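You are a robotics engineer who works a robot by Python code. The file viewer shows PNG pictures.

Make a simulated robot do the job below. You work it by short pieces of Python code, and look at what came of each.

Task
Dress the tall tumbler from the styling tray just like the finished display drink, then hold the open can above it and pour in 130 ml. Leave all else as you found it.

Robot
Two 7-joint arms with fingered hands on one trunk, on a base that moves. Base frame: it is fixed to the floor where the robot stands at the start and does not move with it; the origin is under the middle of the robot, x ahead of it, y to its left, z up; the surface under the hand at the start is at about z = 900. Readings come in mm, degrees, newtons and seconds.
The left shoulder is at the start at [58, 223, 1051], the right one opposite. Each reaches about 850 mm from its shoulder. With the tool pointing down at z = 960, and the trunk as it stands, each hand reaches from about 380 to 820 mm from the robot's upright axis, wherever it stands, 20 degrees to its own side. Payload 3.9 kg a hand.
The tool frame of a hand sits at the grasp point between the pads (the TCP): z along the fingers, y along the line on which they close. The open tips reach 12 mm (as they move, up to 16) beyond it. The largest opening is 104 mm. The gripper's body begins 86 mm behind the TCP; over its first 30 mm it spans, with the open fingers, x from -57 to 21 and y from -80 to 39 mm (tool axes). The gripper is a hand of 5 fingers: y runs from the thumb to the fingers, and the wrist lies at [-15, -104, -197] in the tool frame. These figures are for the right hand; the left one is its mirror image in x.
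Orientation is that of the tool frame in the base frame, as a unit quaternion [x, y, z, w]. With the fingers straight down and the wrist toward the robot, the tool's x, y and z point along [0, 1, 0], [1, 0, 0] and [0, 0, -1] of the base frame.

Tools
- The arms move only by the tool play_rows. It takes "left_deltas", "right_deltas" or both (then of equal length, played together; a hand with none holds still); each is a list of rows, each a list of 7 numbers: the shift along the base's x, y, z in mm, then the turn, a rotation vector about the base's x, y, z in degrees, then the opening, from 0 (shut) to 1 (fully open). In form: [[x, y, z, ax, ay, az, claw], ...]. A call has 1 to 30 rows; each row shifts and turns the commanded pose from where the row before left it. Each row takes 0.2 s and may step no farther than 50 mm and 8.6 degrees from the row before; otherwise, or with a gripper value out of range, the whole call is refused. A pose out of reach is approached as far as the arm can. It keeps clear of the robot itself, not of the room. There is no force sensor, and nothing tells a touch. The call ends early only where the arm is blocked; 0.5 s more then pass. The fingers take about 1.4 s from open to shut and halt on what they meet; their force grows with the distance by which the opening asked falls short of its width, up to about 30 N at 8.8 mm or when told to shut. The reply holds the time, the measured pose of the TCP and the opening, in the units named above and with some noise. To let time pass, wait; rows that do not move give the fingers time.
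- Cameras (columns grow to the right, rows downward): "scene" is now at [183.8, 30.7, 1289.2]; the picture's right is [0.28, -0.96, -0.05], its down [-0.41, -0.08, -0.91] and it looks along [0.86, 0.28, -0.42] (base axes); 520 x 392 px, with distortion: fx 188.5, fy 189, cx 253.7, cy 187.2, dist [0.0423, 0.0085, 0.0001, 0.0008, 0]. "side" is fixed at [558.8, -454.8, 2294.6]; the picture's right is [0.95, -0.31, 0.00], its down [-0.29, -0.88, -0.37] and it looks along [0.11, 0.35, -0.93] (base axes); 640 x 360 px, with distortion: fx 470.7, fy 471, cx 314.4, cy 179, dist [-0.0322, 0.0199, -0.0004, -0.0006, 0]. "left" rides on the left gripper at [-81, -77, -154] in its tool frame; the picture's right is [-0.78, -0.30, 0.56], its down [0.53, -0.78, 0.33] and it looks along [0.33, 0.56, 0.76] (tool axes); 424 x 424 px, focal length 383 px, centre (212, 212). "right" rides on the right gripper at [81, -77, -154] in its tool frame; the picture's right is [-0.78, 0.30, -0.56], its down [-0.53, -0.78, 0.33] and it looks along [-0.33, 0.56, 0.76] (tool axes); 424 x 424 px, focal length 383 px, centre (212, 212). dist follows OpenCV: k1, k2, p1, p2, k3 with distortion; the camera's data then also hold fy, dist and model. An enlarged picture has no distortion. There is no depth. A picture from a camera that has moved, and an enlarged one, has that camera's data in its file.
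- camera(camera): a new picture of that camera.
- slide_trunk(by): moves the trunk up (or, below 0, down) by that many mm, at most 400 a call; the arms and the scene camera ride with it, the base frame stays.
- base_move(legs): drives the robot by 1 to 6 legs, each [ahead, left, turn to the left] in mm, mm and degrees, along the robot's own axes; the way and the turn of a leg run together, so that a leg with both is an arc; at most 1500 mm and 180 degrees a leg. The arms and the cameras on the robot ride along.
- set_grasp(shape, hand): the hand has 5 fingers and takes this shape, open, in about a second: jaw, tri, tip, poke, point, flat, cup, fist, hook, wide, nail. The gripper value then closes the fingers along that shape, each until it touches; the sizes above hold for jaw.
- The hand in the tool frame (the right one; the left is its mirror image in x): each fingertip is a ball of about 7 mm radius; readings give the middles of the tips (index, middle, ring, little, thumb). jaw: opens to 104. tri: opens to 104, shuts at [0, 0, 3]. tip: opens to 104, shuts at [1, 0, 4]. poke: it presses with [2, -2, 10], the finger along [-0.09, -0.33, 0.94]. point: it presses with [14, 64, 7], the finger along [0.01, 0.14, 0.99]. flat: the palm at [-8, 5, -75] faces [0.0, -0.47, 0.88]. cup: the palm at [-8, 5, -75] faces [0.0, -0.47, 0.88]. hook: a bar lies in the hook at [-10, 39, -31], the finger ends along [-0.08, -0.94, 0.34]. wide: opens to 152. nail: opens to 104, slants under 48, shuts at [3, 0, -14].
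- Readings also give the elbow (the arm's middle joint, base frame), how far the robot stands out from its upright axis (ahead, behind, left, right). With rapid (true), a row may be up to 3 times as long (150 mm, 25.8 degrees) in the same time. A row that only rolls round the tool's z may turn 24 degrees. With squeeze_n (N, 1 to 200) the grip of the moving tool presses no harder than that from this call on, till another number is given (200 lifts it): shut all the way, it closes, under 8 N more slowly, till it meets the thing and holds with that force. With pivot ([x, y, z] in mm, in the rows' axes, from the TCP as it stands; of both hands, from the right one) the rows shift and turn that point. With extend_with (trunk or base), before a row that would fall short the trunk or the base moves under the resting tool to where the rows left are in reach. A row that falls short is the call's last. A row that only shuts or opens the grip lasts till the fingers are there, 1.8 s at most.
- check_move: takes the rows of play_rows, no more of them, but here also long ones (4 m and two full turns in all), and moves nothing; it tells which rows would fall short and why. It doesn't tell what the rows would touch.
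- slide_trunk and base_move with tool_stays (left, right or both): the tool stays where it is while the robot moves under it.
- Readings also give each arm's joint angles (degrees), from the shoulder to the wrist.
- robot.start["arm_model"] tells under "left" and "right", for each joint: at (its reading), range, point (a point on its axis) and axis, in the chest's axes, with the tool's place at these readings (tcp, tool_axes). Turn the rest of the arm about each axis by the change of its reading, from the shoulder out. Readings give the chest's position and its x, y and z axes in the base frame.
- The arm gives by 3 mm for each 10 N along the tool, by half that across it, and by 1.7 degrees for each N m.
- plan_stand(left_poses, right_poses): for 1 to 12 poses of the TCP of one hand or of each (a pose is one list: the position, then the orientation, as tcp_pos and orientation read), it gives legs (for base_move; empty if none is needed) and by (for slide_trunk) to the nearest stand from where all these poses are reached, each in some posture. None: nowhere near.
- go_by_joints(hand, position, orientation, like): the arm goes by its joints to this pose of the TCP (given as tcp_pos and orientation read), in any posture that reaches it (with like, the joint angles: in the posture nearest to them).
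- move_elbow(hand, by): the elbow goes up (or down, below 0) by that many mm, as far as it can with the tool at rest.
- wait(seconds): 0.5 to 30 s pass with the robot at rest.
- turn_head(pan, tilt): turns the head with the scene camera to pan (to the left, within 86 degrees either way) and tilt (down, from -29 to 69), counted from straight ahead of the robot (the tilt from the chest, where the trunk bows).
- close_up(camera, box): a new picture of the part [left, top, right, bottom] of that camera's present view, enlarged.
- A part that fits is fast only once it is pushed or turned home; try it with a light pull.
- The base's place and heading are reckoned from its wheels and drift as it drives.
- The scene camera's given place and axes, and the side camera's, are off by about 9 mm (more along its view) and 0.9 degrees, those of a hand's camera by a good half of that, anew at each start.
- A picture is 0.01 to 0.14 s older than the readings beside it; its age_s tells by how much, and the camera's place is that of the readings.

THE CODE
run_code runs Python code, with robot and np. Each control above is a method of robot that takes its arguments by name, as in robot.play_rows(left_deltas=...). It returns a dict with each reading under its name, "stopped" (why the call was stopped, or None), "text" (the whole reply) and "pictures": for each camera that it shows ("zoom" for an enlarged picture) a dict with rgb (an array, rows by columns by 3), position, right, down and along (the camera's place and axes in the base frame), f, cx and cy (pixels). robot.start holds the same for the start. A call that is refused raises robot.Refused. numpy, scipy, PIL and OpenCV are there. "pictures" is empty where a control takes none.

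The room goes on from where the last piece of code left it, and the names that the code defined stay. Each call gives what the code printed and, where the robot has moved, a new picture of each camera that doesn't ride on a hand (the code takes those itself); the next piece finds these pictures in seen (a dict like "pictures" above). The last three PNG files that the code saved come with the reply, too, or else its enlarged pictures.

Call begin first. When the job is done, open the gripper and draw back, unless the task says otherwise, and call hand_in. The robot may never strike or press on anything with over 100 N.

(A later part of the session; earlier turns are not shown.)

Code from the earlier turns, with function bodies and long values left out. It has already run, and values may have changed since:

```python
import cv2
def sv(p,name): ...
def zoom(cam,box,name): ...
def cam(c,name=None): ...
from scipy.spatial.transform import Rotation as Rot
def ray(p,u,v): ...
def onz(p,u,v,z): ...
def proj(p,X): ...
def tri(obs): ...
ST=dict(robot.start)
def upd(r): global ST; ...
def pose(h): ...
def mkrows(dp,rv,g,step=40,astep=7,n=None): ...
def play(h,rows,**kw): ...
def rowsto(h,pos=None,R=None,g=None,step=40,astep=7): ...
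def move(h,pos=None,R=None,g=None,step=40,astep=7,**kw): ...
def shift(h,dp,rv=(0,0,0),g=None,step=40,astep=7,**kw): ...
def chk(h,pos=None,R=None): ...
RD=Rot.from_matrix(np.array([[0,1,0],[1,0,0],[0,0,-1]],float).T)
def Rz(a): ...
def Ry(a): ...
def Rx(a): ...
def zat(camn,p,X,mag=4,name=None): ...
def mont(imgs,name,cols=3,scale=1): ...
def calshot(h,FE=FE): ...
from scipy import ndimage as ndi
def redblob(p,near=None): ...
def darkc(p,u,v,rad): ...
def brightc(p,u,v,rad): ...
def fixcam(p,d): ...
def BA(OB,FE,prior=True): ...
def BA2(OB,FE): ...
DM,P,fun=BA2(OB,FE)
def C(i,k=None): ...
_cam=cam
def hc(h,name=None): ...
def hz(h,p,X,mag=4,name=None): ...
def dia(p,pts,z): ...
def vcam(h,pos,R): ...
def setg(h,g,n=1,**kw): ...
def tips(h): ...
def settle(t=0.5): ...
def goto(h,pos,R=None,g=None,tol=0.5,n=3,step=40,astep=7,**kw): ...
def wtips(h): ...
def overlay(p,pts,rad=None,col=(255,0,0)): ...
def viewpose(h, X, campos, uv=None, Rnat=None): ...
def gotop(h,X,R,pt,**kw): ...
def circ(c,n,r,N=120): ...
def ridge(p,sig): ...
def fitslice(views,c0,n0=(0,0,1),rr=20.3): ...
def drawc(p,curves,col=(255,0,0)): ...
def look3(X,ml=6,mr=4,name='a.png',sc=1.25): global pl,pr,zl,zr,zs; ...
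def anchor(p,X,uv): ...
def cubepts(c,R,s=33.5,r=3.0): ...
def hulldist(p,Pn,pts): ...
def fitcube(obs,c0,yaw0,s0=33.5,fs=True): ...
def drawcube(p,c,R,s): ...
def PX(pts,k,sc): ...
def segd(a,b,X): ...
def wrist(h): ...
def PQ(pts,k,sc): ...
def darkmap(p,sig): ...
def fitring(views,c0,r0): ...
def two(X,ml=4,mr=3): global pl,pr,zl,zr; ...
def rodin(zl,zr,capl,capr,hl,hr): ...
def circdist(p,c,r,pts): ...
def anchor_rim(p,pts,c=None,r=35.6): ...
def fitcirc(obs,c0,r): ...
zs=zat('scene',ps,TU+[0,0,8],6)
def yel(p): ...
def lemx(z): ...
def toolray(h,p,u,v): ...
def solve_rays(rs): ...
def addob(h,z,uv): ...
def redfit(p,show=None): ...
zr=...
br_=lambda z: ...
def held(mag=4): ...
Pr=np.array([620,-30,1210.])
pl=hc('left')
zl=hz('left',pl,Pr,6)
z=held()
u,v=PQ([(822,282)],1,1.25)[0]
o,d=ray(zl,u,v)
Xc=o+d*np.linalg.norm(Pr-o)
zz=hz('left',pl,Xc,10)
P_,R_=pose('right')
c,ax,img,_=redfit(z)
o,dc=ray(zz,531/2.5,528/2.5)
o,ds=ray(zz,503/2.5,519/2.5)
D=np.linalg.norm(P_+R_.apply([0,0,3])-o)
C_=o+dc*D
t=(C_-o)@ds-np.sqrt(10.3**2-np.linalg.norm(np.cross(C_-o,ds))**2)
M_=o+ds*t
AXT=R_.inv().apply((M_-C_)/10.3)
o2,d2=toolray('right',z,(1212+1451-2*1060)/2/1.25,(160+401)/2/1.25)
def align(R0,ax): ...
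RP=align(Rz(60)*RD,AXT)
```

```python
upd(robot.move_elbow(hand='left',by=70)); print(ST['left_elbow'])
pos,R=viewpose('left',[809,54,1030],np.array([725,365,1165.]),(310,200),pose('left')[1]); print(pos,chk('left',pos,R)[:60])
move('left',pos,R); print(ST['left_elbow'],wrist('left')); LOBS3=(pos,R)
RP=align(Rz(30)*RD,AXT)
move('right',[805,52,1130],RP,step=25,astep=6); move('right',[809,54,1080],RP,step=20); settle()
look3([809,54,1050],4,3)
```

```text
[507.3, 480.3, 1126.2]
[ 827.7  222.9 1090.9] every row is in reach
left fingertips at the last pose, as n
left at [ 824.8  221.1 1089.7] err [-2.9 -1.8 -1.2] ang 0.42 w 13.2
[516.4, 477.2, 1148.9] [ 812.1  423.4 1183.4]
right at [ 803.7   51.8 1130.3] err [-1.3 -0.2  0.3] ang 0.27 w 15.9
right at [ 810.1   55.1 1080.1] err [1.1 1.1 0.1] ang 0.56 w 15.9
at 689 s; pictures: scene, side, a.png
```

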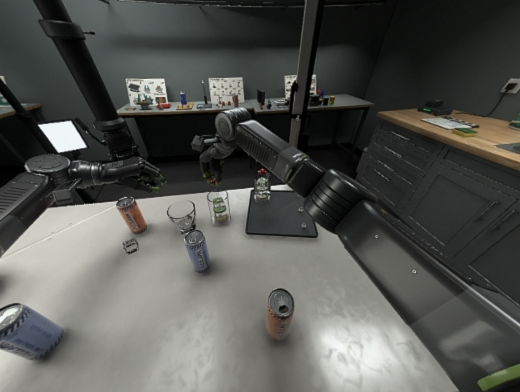

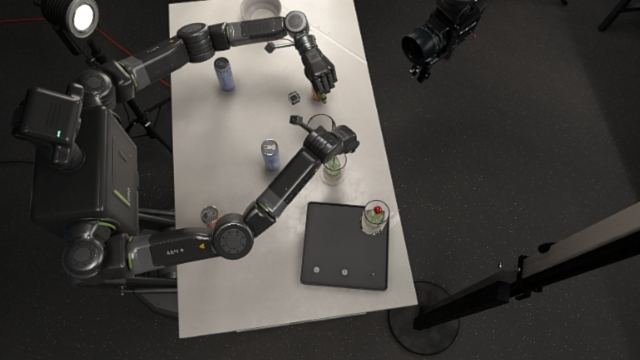

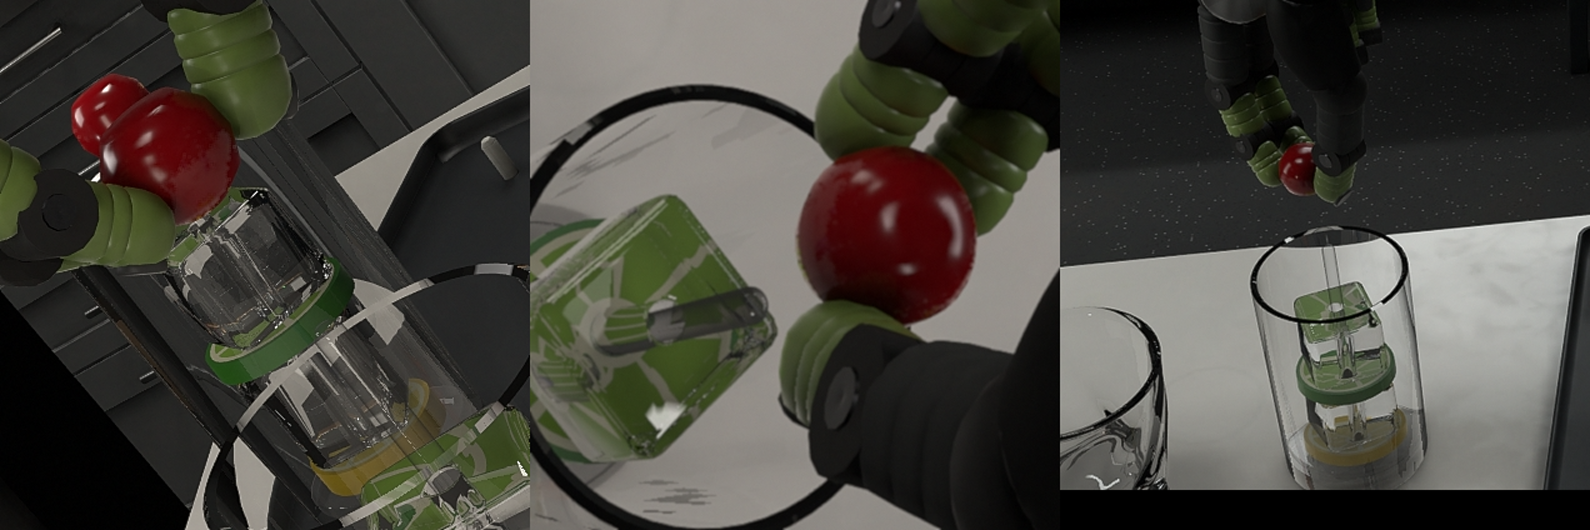

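```python
pos,R=viewpose('left',[809,54,1030],np.array([610,310,1150.]),(310,200),pose('left')[1]); print(pos,pos+R.apply([15,-104,-197]),chk('left',pos,R)[:60])
move('left',pos,R); print(ST['left_elbow'],wrist('left')); LOBS3=(pos,R)
shift('right',[0,0,-18],step=9); settle()
look3([809,54,1040],6,4)
mont([br_(zl),br_(zr)],'a.png',2,2)
```

```text
[ 763.4  213.8 1091.5] [ 669.5  395.  1182. ] every row is in reach
left fingertips at the last pose, as n
left at [ 763.6  212.1 1092.8] err [ 0.2 -1.7  1.3] ang 0.15 w 13.2
[432.7, 581.6, 1157.0] [ 669.7  393.  1183.8]
right at [ 810.2   54.5 1060.7] w 15.2
at 692 s; pictures: scene, side, a.png
```

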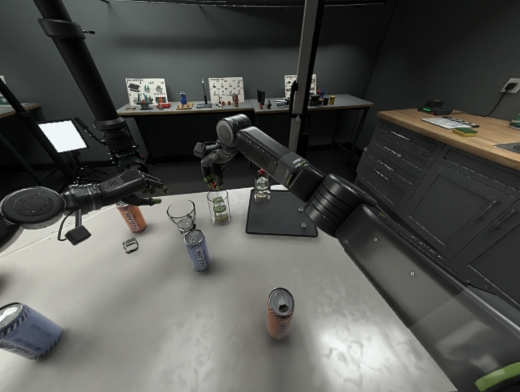

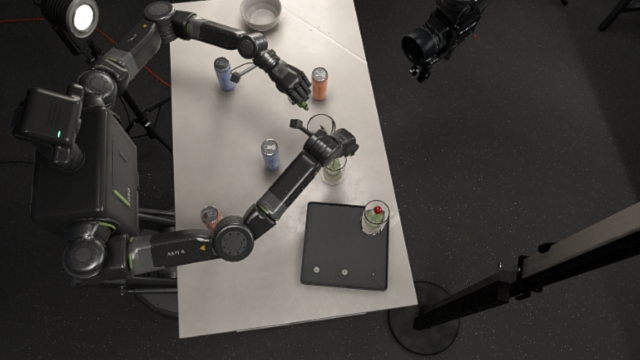

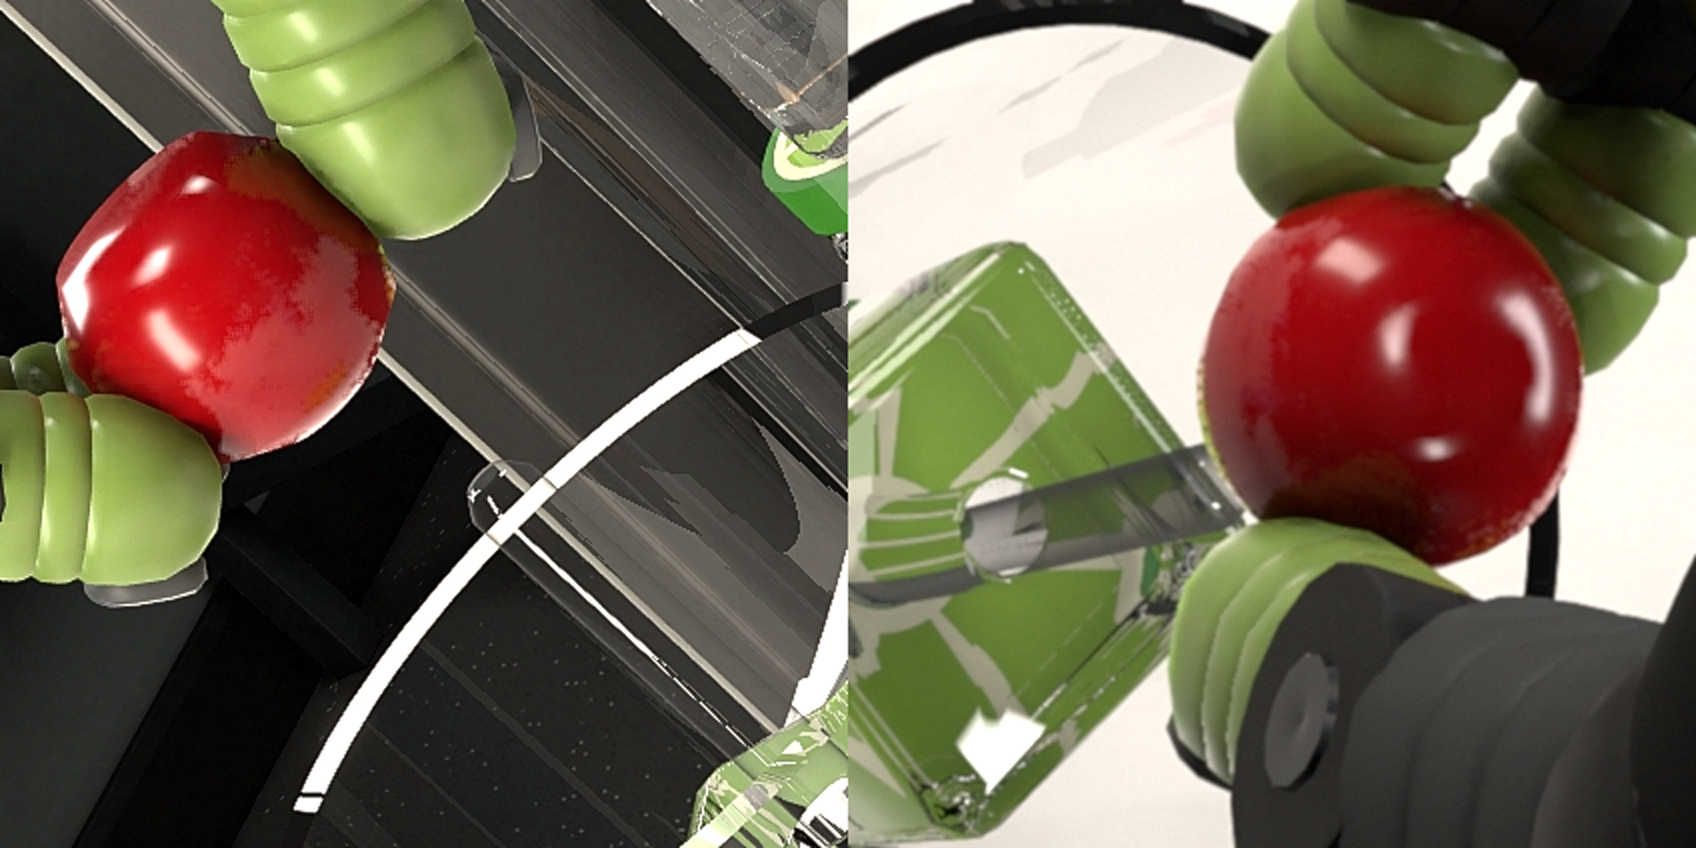

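```python
def lateral(p,rodpts,cuv,Cw):
    # plane through camera and the rod's line; signed distance of cherry centre from it
    o,a=ray(p,*rodpts[0]); _,b=ray(p,*rodpts[1]); n=np.cross(a,b); n/=np.linalg.norm(n)
    _,dc=ray(p,*cuv); D=np.linalg.norm(Cw-o); 
    nv=np.cross(a,[0,0,1.]); nv/=np.linalg.norm(nv); nv*=np.sign(nv@n)
    return n,(dc*D)@n,nv,(dc*D)@nv
def offs(L,Rr_,Cw):
    a=lateral(zl,L[:2],L[2],Cw); b=lateral(zr,Rr_[:2],Rr_[2],Cw)
    print('plane normals z',round(a[0][2],3),round(b[0][2],3),'dist',[round(x,2) for x in (a[1],b[1],a[3],b[3])])
    e1=np.linalg.solve(np.array([a[0][:2],b[0][:2]]),[a[1],b[1]]); e2=np.linalg.solve(np.array([a[2][:2],b[2][:2]]),[a[3],b[3]])
    print('cherry minus rod: by rod line',e1,'by vertical',e2); return e1,e2
P_,R_=pose('right'); Cw=P_+R_.apply([0.5,0,3])
L=np.array([(505,498),(740,690),(226,296)])/2; Rr_=PQ([(1200,492),(1050,529),(1393,377)],1,2)
e1,e2=offs(L,Rr_,Cw)
Xc,res=tri([(zl,*L[2]),(zr,*Rr_[2])]); print(Xc,res,Cw)
o,dd=ray(zl,*L[0]); tt=np.linalg.norm((Xc[:2]-e2)-o[:2])/np.linalg.norm(dd[:2]); cap=o+dd*tt
o,dc=ray(zl,*L[2]); cc=o+dc*np.linalg.norm(Xc[:2]-o[:2])/np.linalg.norm(dc[:2]); print(cap,cc,cc-cap)
zq=hz('left',pl,cap-[0,0,8],10); mont([np.clip(np.asarray(zq['rgb']).astype(float)*3,0,255)],'a.png',1,2)
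```

```text
plane normals z -0.055 0.004 dist [np.float64(1.42), np.float64(3.92), np.float64(2.84), np.float64(3.8)]
cherry minus rod: by rod line [-2.4  5.2] by vertical [0.6 3.9]
[ 810.1   55.3 1057.1] [1.2, 1.2] [ 809.8   54.9 1057.6]
[ 810.4   52.2 1030.8] [ 811.    56.1 1057.6] [ 0.6  3.9 26.8]
at 692 s; pictures: a.png
```

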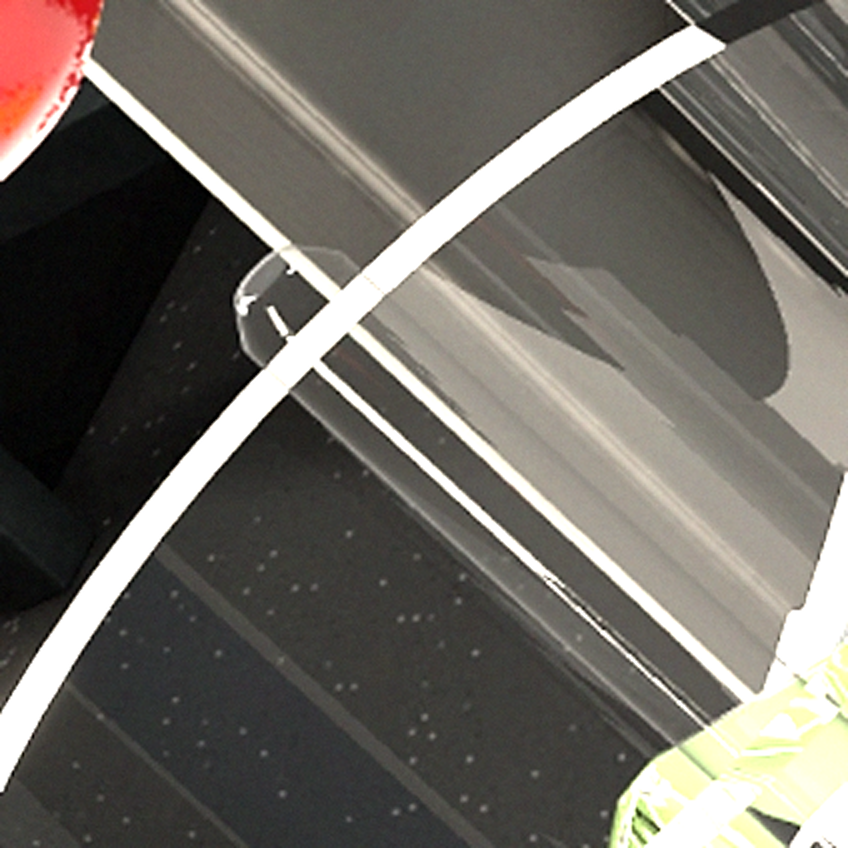

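```python
CAPD=ray(zq,298/2,308/2)[1]; print(proj(zl,zl['position']+CAPD*300)*2)
shift('right',[-0.6,-3.9,-10],step=5); settle()
look3([810,52,1038],8,4)
mont([np.clip(np.asarray(zl['rgb']).astype(float)*2.2,0,255),br_(zr)],'a.png',2,2); mont([zs],'b.png',1,2)
```

```text
[505.4 497.7]
right at [ 807.8   49.4 1050.6] w 15.2
at 694 s; pictures: scene, side, a.png, b.png
```

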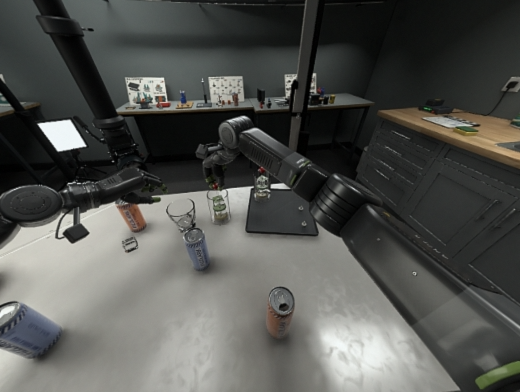

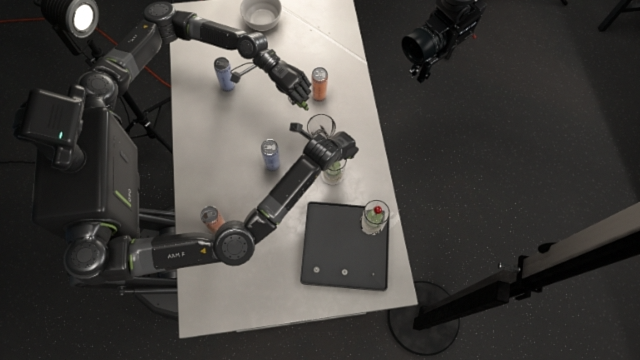

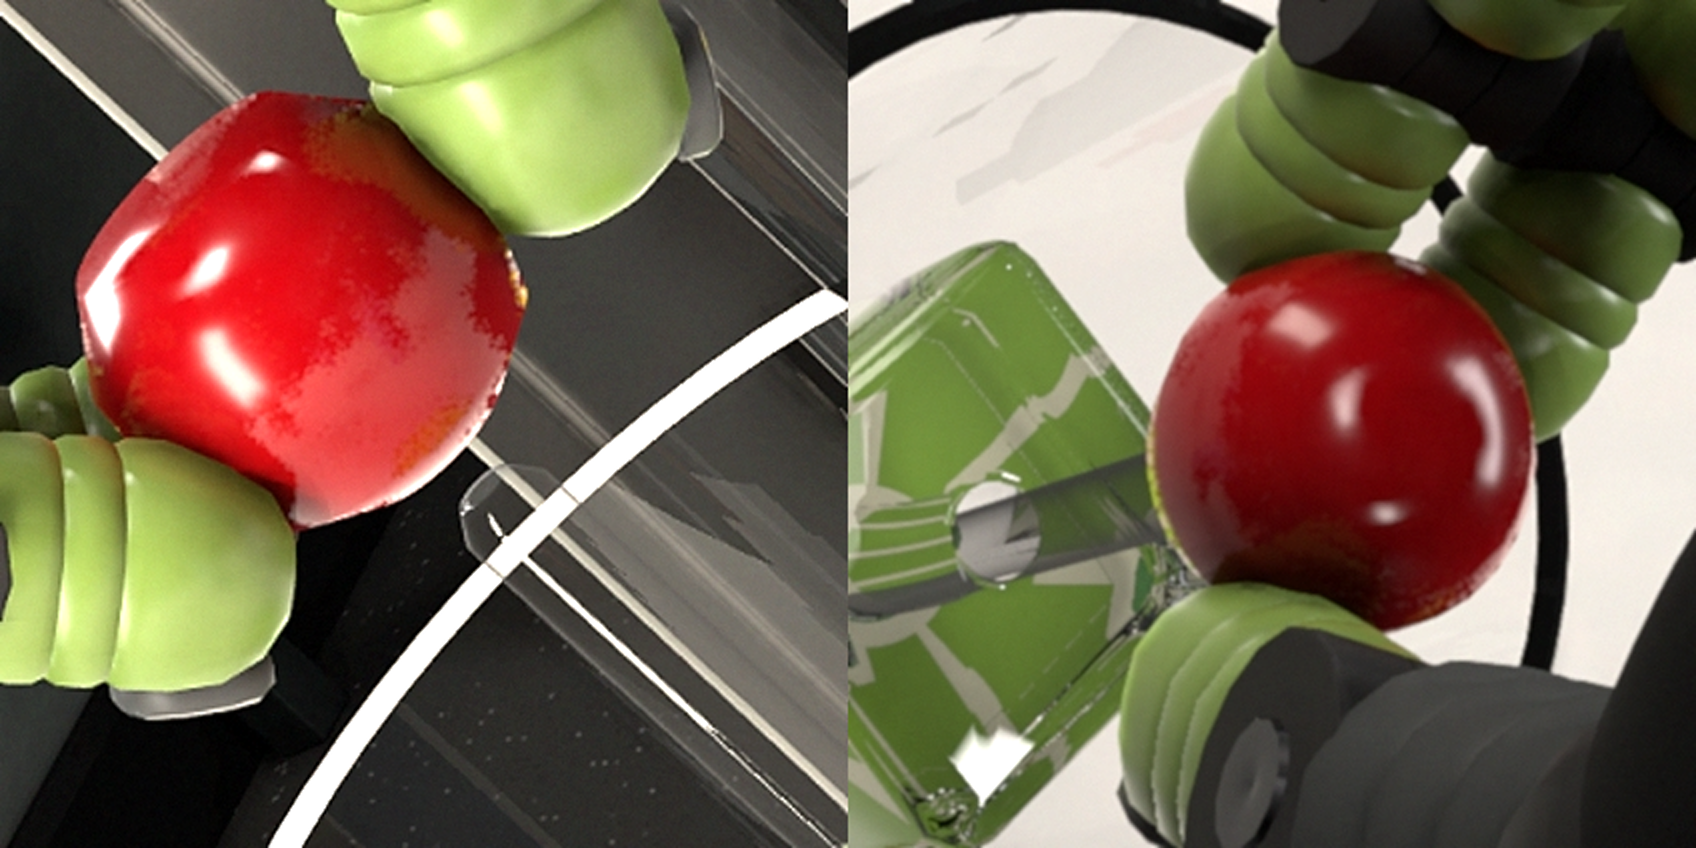

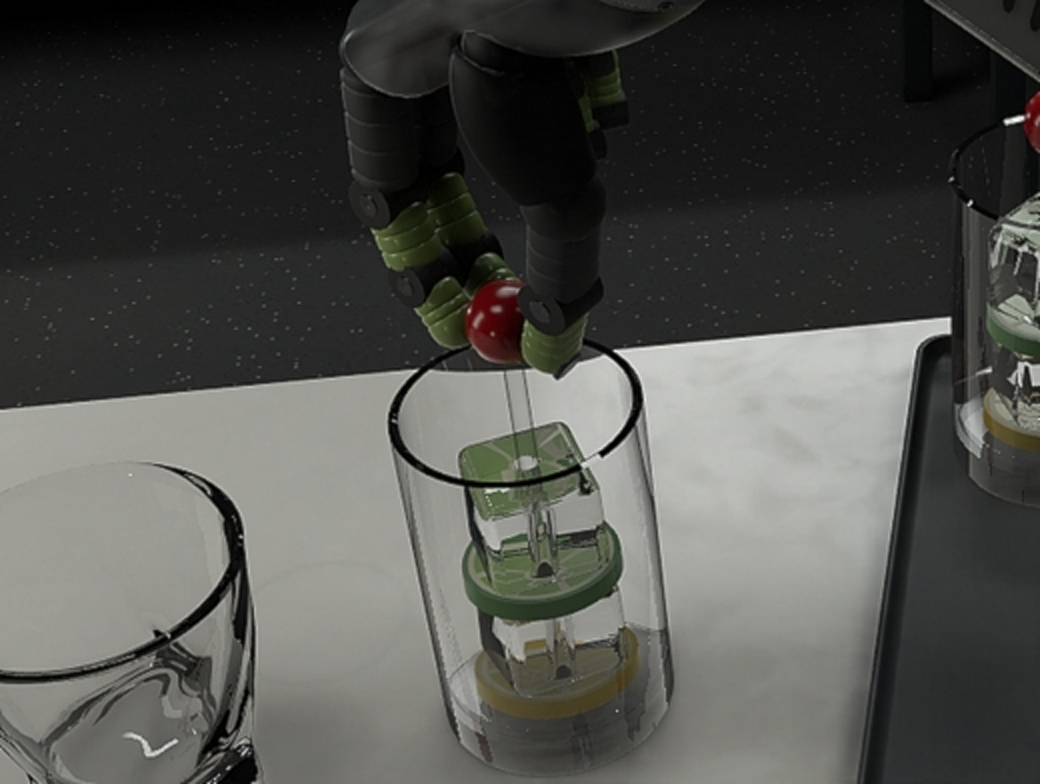

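```python
P_,R_=pose('right'); Cw=P_+R_.apply([0.5,0,3])
L=np.array([(509,514),(730,713),(298,307)])/2; Rr_=PQ([(1130,503),(1040,527),(1342,440)],1,2)
e1,e2=offs(L,Rr_,Cw)
e=np.clip((e1+e2)/2,-1.2,1.2)
shift('right',[-e[0],-e[1],-2.5]); settle()
shift('right',[0,0,-4],step=2); settle()
look3([810,52,1036],8,4)
mont([np.clip(np.asarray(zl['rgb']).astype(float)*2.2,0,255),br_(zr)],'a.png',2,2)
```

```text
plane normals z -0.01 0.018 dist [np.float64(-0.68), np.float64(0.38), np.float64(-0.51), np.float64(-0.17)]
cherry minus rod: by rod line [-1.7  1. ] by vertical [-0.7  0. ]
right at [ 810.    51.2 1047.7] w 15.2
right at [ 808.5   50.5 1044.6] w 15.1
at 696 s; pictures: scene, side, a.png
```

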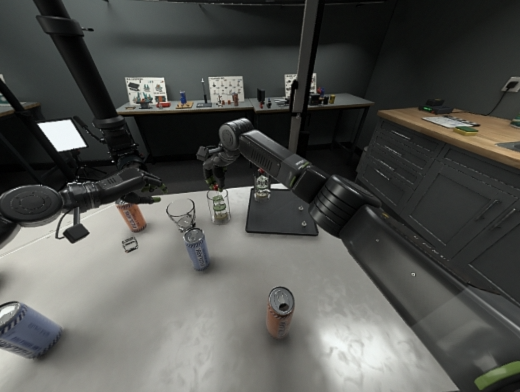

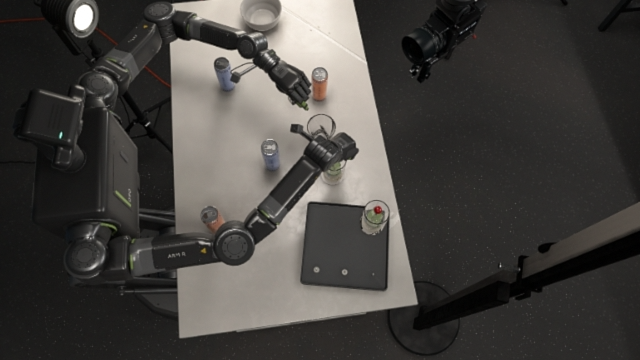

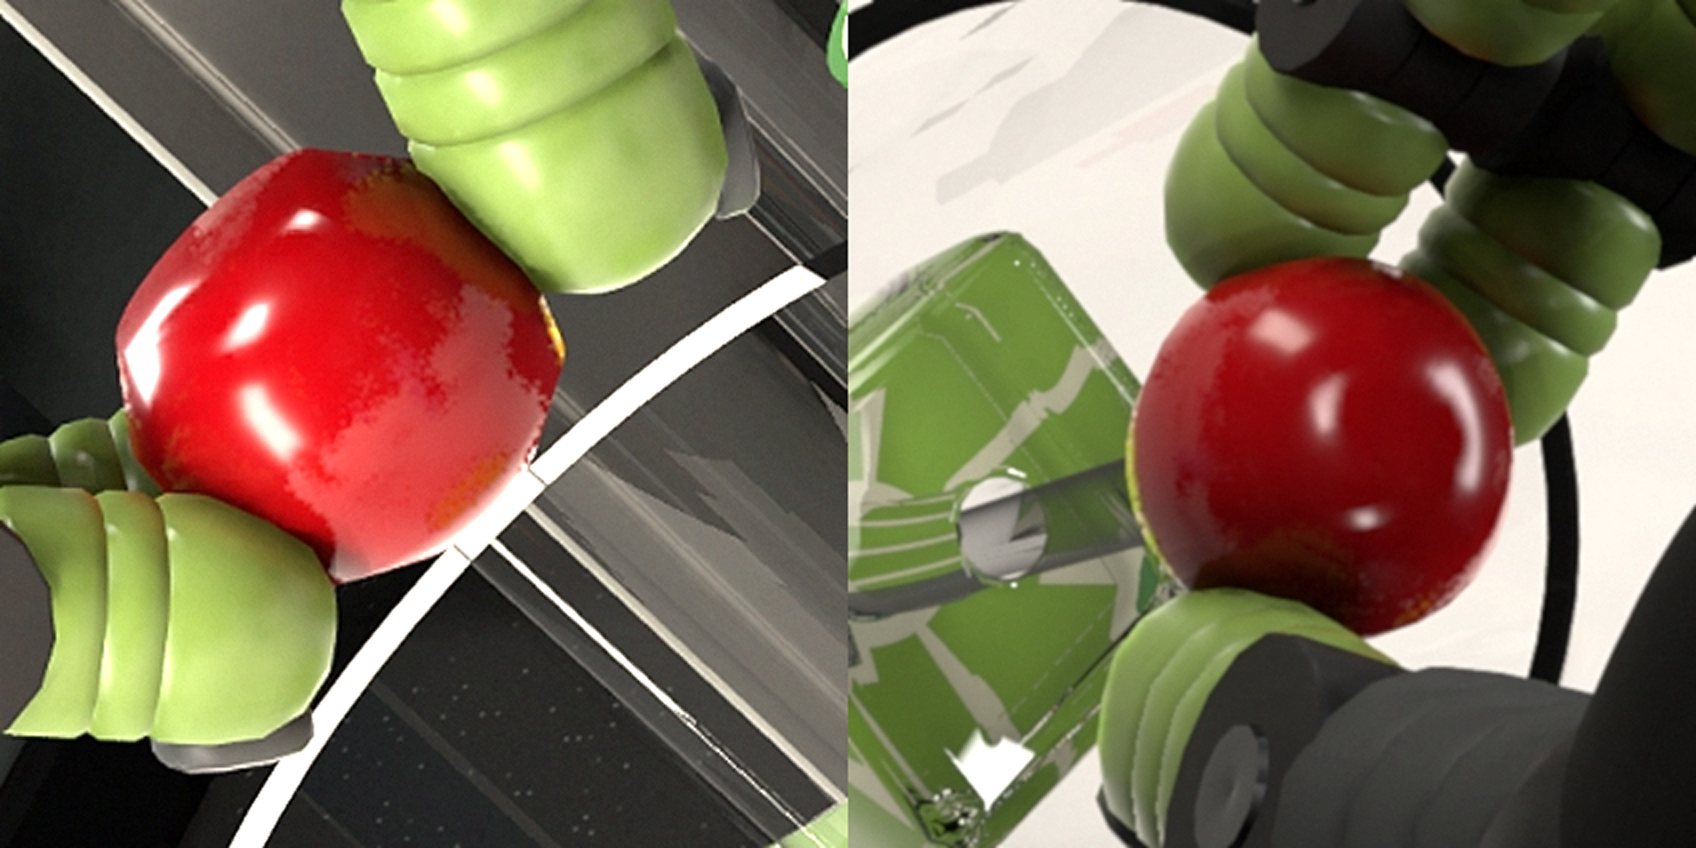

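```python
u,v=proj(pl,[810,52,1034]); LB=[float(u-30),float(v-30),float(u+30),float(v+30)]
def lz(): 
    r=robot.close_up(camera='left',box=LB); return fixcam(r['pictures']['zoom'],DM['left'])
def cen(z):
    im=ndi.gaussian_filter(np.asarray(z['rgb']).astype(float),(1,1,0)); m=((im[...,0]-im[...,1])/(im[...,0]+im[...,1]+4)>0.25)&(im[...,0]>15)
    m=ndi.binary_fill_holes(ndi.binary_opening(m,iterations=2)); lab,n=ndi.label(m); k=np.argmax(np.bincount(lab.ravel())[1:])+1; ys,xs=np.nonzero(lab==k)
    hull=cv2.convexHull(np.stack([xs,ys],1).astype(np.int32)); M=cv2.moments(hull); return np.array([M['m10']/M['m00'],M['m01']/M['m00']])
ims=[];ims2=[]
z=lz(); h_=held(); print(cen(z),cen(h_)); ims.append(br_(z)); ims2.append(br_(h_))
for i in range(3):
    shift('right',[0,0,-1.5]); settle(); z=lz(); h_=held(); print(cen(z),cen(h_)); ims.append(br_(z)); ims2.append(br_(h_))
mont(ims+ims2,'a.png',4,1)
```

```text
[160.7 172.7] [220.8 220.6]
right at [ 810.4   49.4 1043.8] w 15.1
[163.7 182.3] [220.6 218.1]
right at [ 810.3   51.3 1041.7] w 17.4
[169.3 190.7] [220.7 218.1]
right at [ 810.6   50.7 1040.7] w 17.7
[175. 199.] [222.2 219.5]
at 699 s; pictures: scene, side, a.png
```

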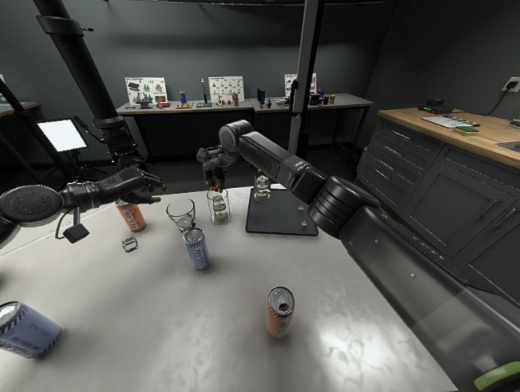

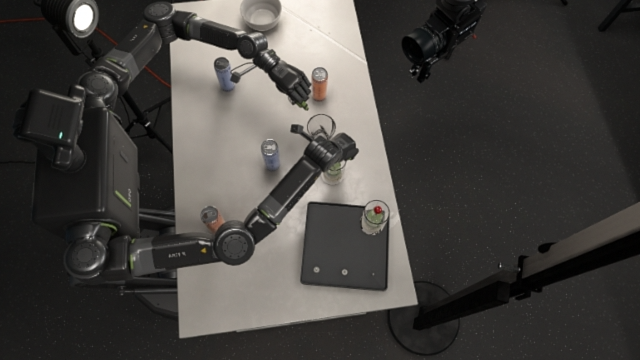

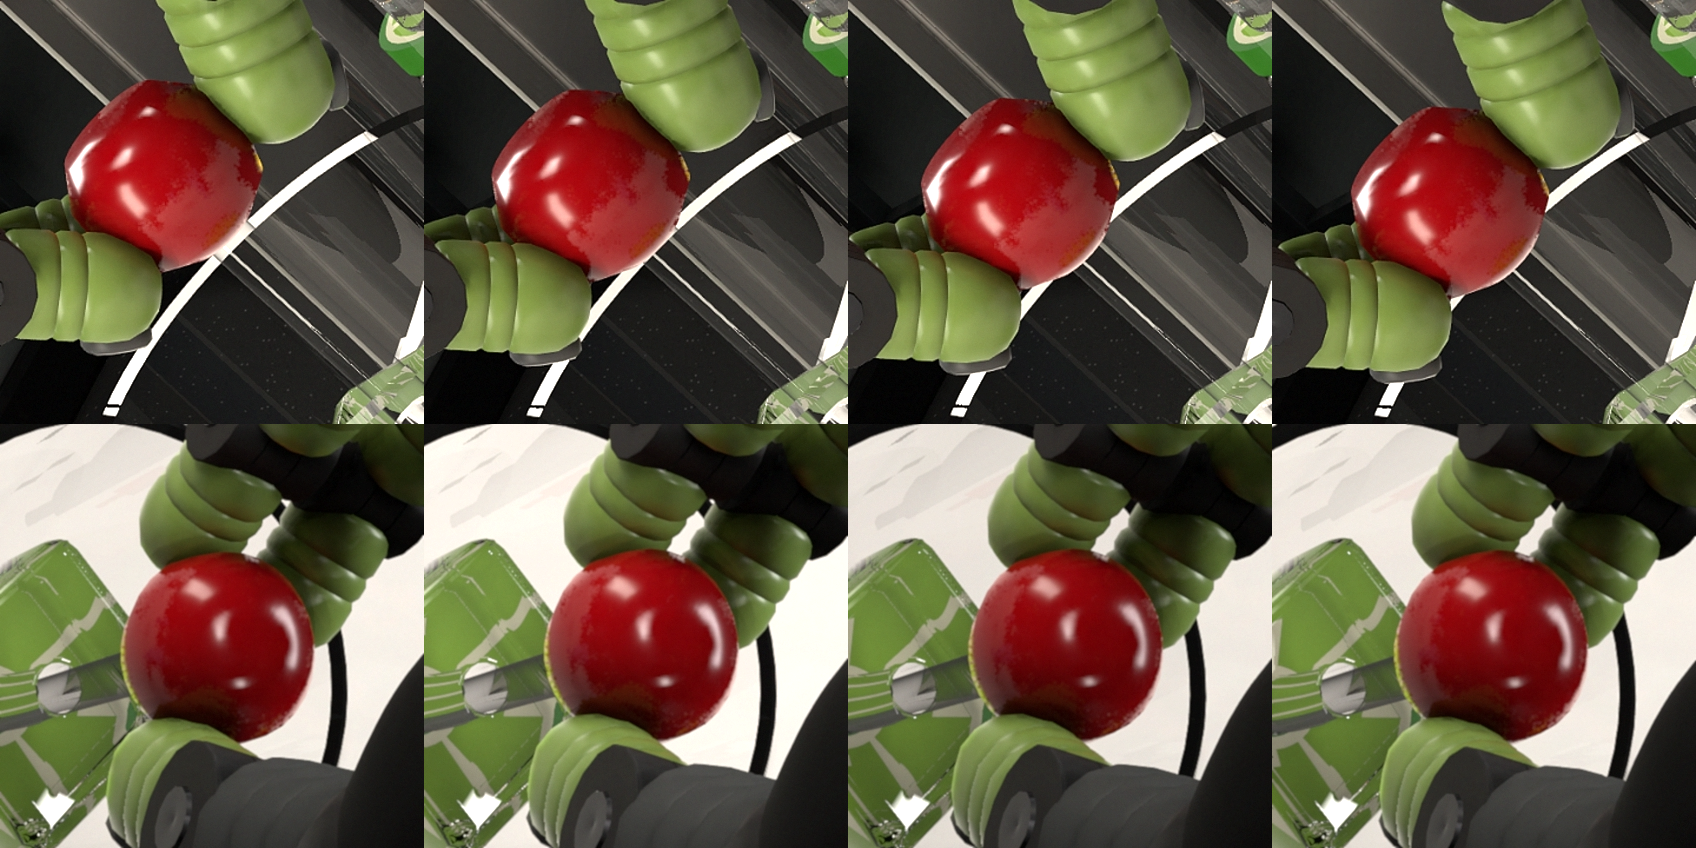

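```python
ims=[];ims2=[]; c0=cen(lz())
for i in range(4):
    shift('right',[0.15,0.1,-1.3]); settle(); z=lz(); h_=held(); c1=cen(z); print(c1,'along',round((c1-c0)@[0.74,0.67],1),'across',round((c1-c0)@[0.67,-0.74],1),cen(h_)); ims.append(br_(z)); ims2.append(br_(h_))
    if (c1-c0)@[0.74,0.67]<4: break
    c0=c1
mont(ims+ims2,'a.png',len(ims),1)
```

```text
right at [ 811.2   50.8 1039.2] w 17.7
[180.8 208. ] along 10.5 across -2.8 [222.2 219.5]
right at [ 812.    50.8 1038.9] w 17.7
[186.7 216.8] along 10.2 across -2.6 [222.3 219.6]
right at [ 810.6   50.1 1037.8] w 17.7
[191.9 215.4] along 2.9 across 4.5 [223.7 218.8]
at 702 s; pictures: scene, side, a.png
```

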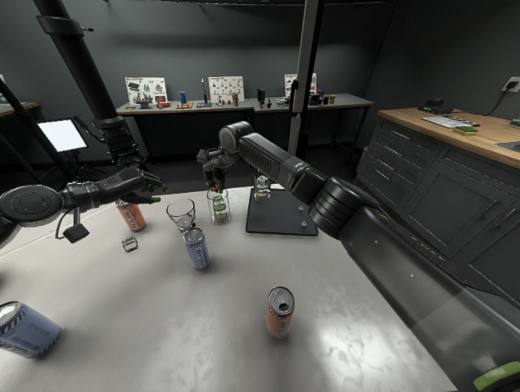

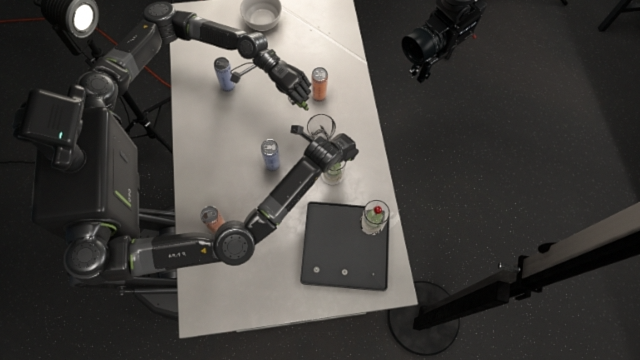

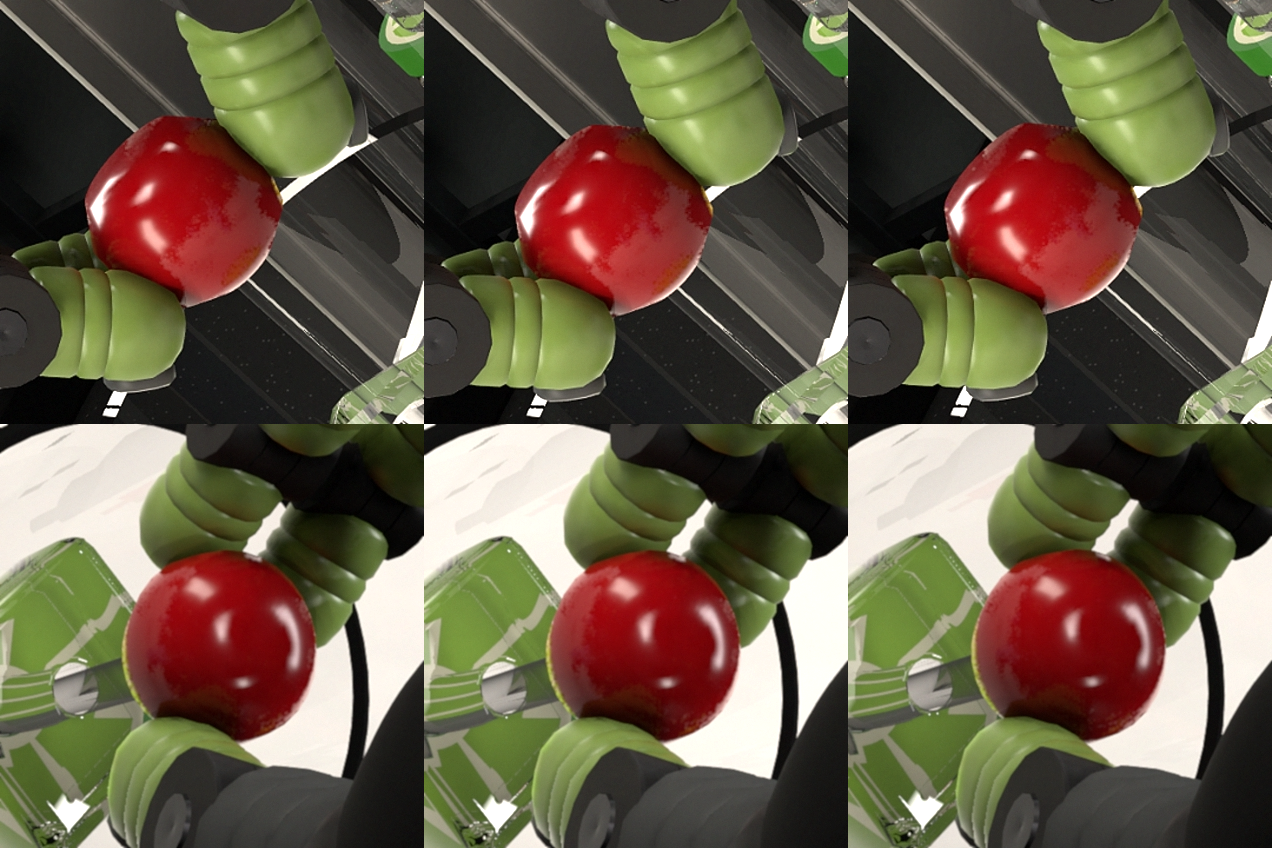

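```python
c0=cen(lz()); shift('right',[0,0,-1.0]); settle(); z=lz(); c1=cen(z); print('along',round((c1-c0)@[0.74,0.67],1),'across',round((c1-c0)@[0.67,-0.74],1),cen(held()))
ims=[br_(z)]
shift('right',[0,0,1.5]); settle()
for g in (0.17,0.22,0.28): setg('right',g,2)
settle(); z=lz(); ims.append(br_(z)); print(cen(z),ST['right_grip_width'])
shift('right',[0,0,45],step=9); settle(); z=lz(); ims.append(br_(z)); print(cen(z))
pl=hc('left'); zl=hz('left',pl,[835,-30,1000],2.2)
mont(ims,'a.png',3,1); ps=_cam('scene'); zs=zat('scene',ps,[840,-45,990],4); mont([br_(zs)],'b.png',1,2.5); mont([br_(zl)],'c.png',1,2)
```

```text
right at [ 810.6   50.3 1037.4] w 17.7
along -0.6 across -2.5 [225.8 217.8]
right at [ 810.4   50.4 1037.7] w 17.7
[187.9 222. ] 31.0
right at [ 809.7   50.4 1082.3] w 31.0
[187.4 222.6]
at 709 s; pictures: scene, side, a.png, b.png, c.png
```

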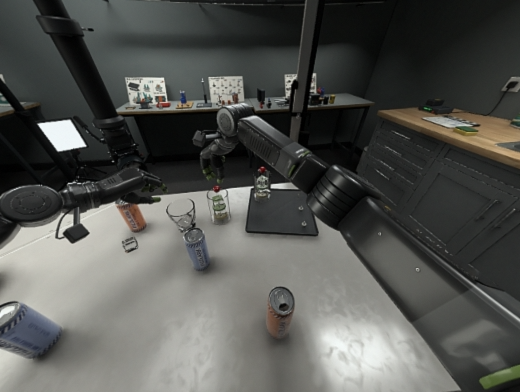

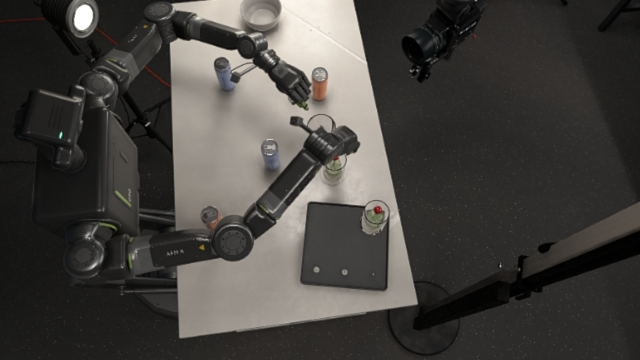

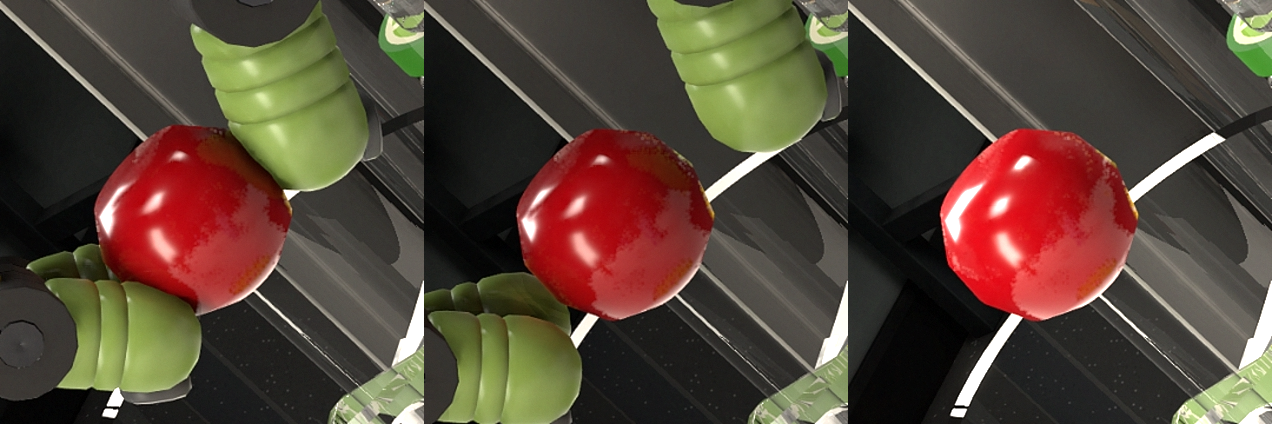

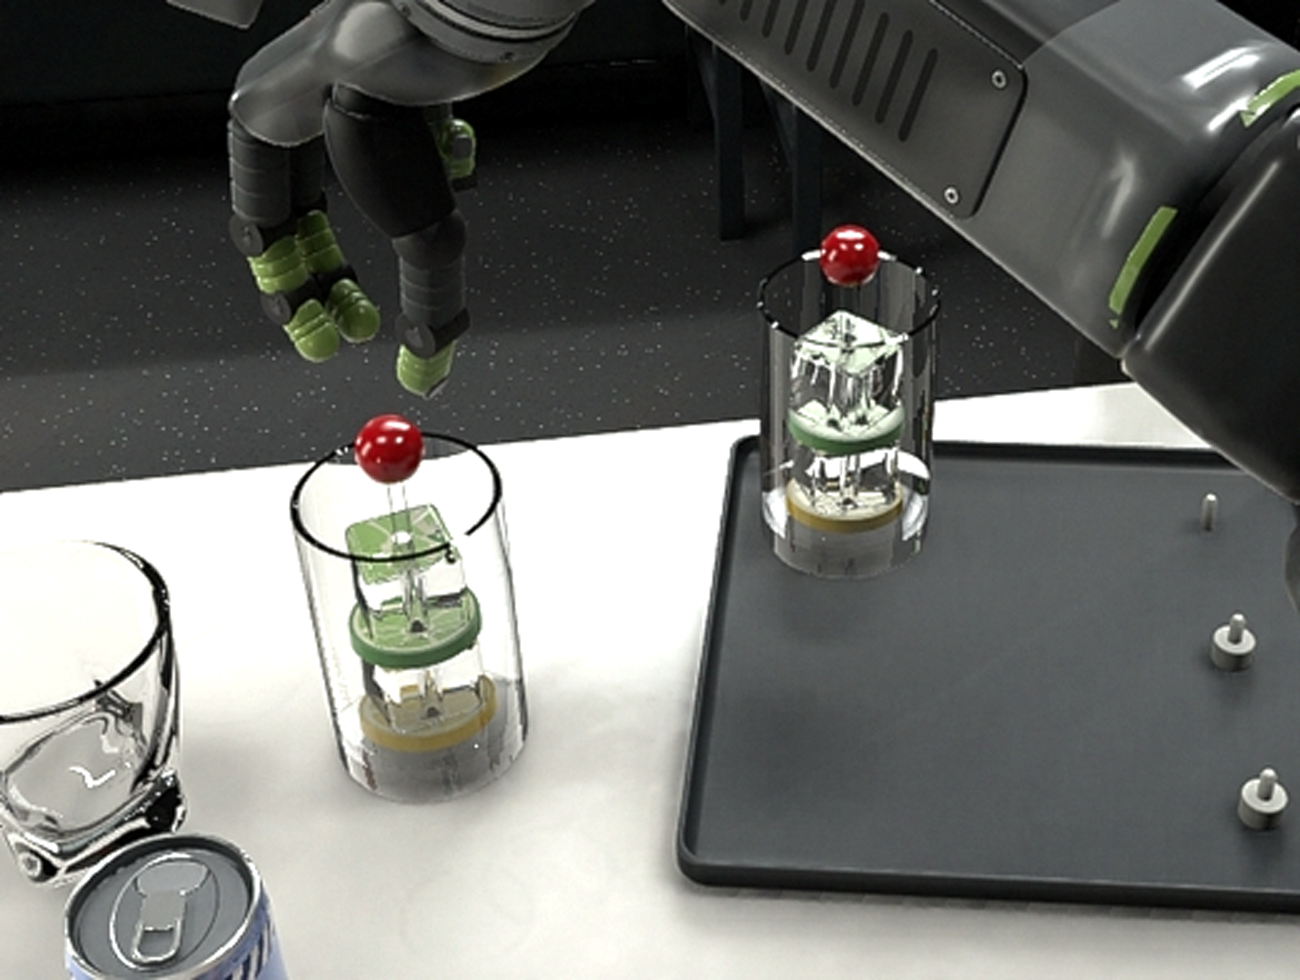

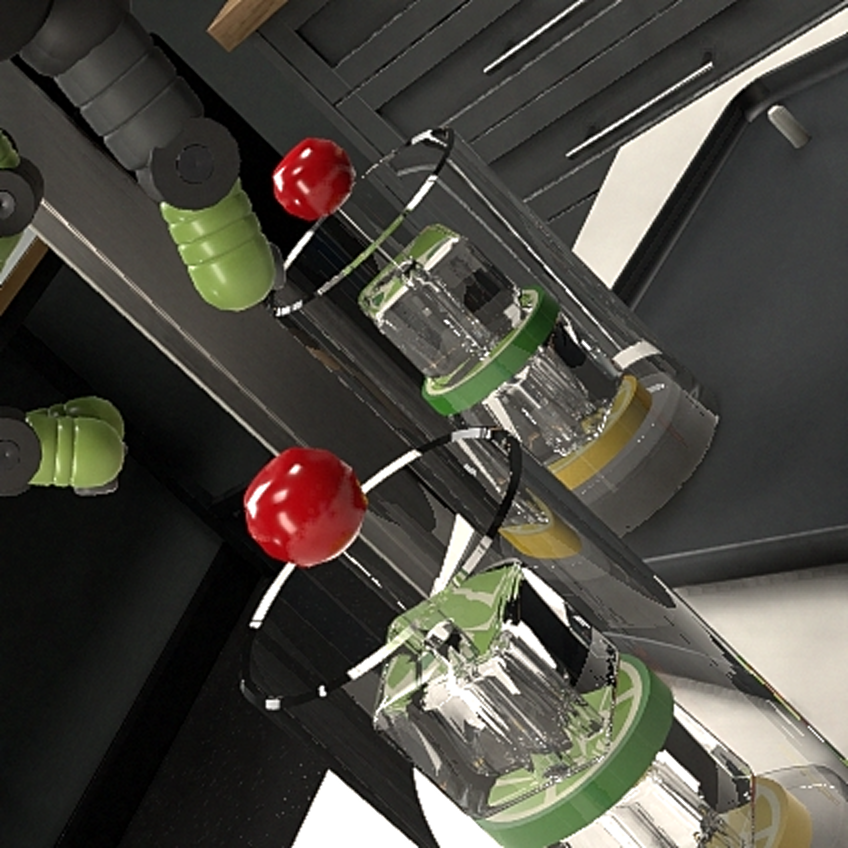

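```python
CAN=np.array([428,-13,1034.])
shift('right',[-20,-20,50])
Rv=Rz(75)*RD
pos,R=viewpose('right',CAN,np.array([420,-90,1300.]),(130,200),Rv); print(pos,R.apply([0,0,1]),pos+R.apply([-15,-104,-197]),chk('right',pos,R)[:200])
Rv=Rz(120)*Ry(-40)*RD
pos2,R2=viewpose('right',CAN,np.array([430,-200,1220.]),(130,200),Rv); print(pos2,R2.apply([0,0,1]),pos2+R2.apply([-15,-104,-197]),chk('right',pos2,R2)[:200])
ps=_cam('scene'); zs=zat('scene',ps,CAN,6); zs2=zat('scene',ps,CAN+[0,0,0],12); mont([br_(zs),br_(zs2)],'a.png',2,1.5); print(ps['position'])
```

```text
right at [ 791.4   32.  1131.1] w 31.0
[ 475.5  -66.  1119.6] [-0.2 -0.2 -1. ] [ 517.3 -127.6 1330.1] every row is in reach
right fingertips at the last pose, as now bent (base frame): [[468.0, -46.0, 1115.0], [485.0, -50.0, 1110.0], [509.0, -68.0, 1171.0], [521.0, -69.0, 1175.0], [469.0, -89.0, 1124.
[ 485.7  -70.  1092.7] [ 0.   0.2 -1. ] [ 529.5 -208.  1262.7] every row is in reach
right fingertips at the last pose, as now bent (base frame): [[469.0, -54.0, 1095.0], [486.0, -48.0, 1096.0], [509.0, -83.0, 1148.0], [520.0, -83.0, 1155.0], [490.0, -92.0, 1086.
[ 269.5   91.4 1440.9]
at 710 s; pictures: scene, side, a.png
```

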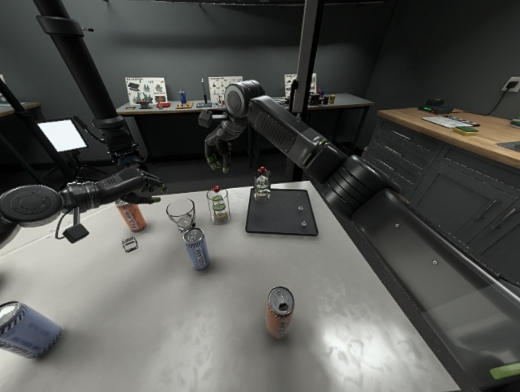

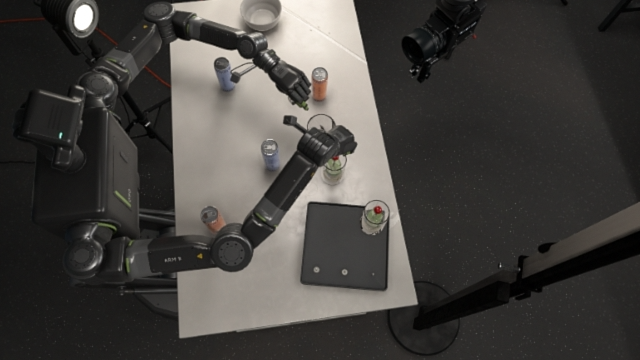

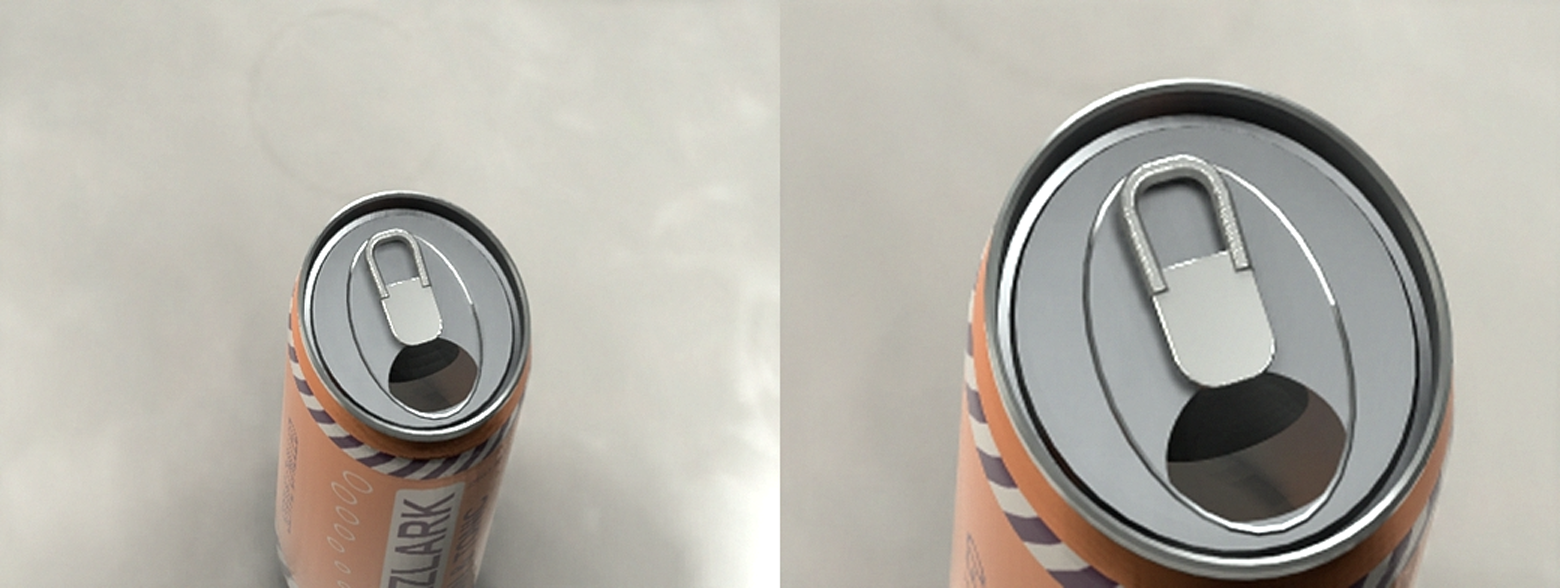

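```python
HS0=(ps,zs,zs2)
move('right',[640,-60,1150],Rz(60)*RD); move('right',pos2,R2); settle(); print(ST['right_elbow'])
pA=hc('right'); zA=hz('right',pA,CAN,4)
move('right',pos,R); settle(); print(ST['right_elbow'])
pB=hc('right'); zB=hz('right',pB,CAN,4)
mont([pA,br_(zA),pB,br_(zB)],'a.png',2,1.5)
```

```text
right at [ 640.9  -60.2 1151.7] err [ 0.9 -0.2  1.7] ang 0.12 w 31.0
right at [ 483.8  -71.7 1093.3] err [-1.9 -1.7  0.6] ang 0.22 w 31.0
[317.9, -357.2, 1096.5]
right at [ 475.7  -66.9 1120.1] err [ 0.2 -0.9  0.5] ang 0.4 w 31.0
[371.2, -342.9, 1178.2]
at 716 s; pictures: scene, side, a.png
```

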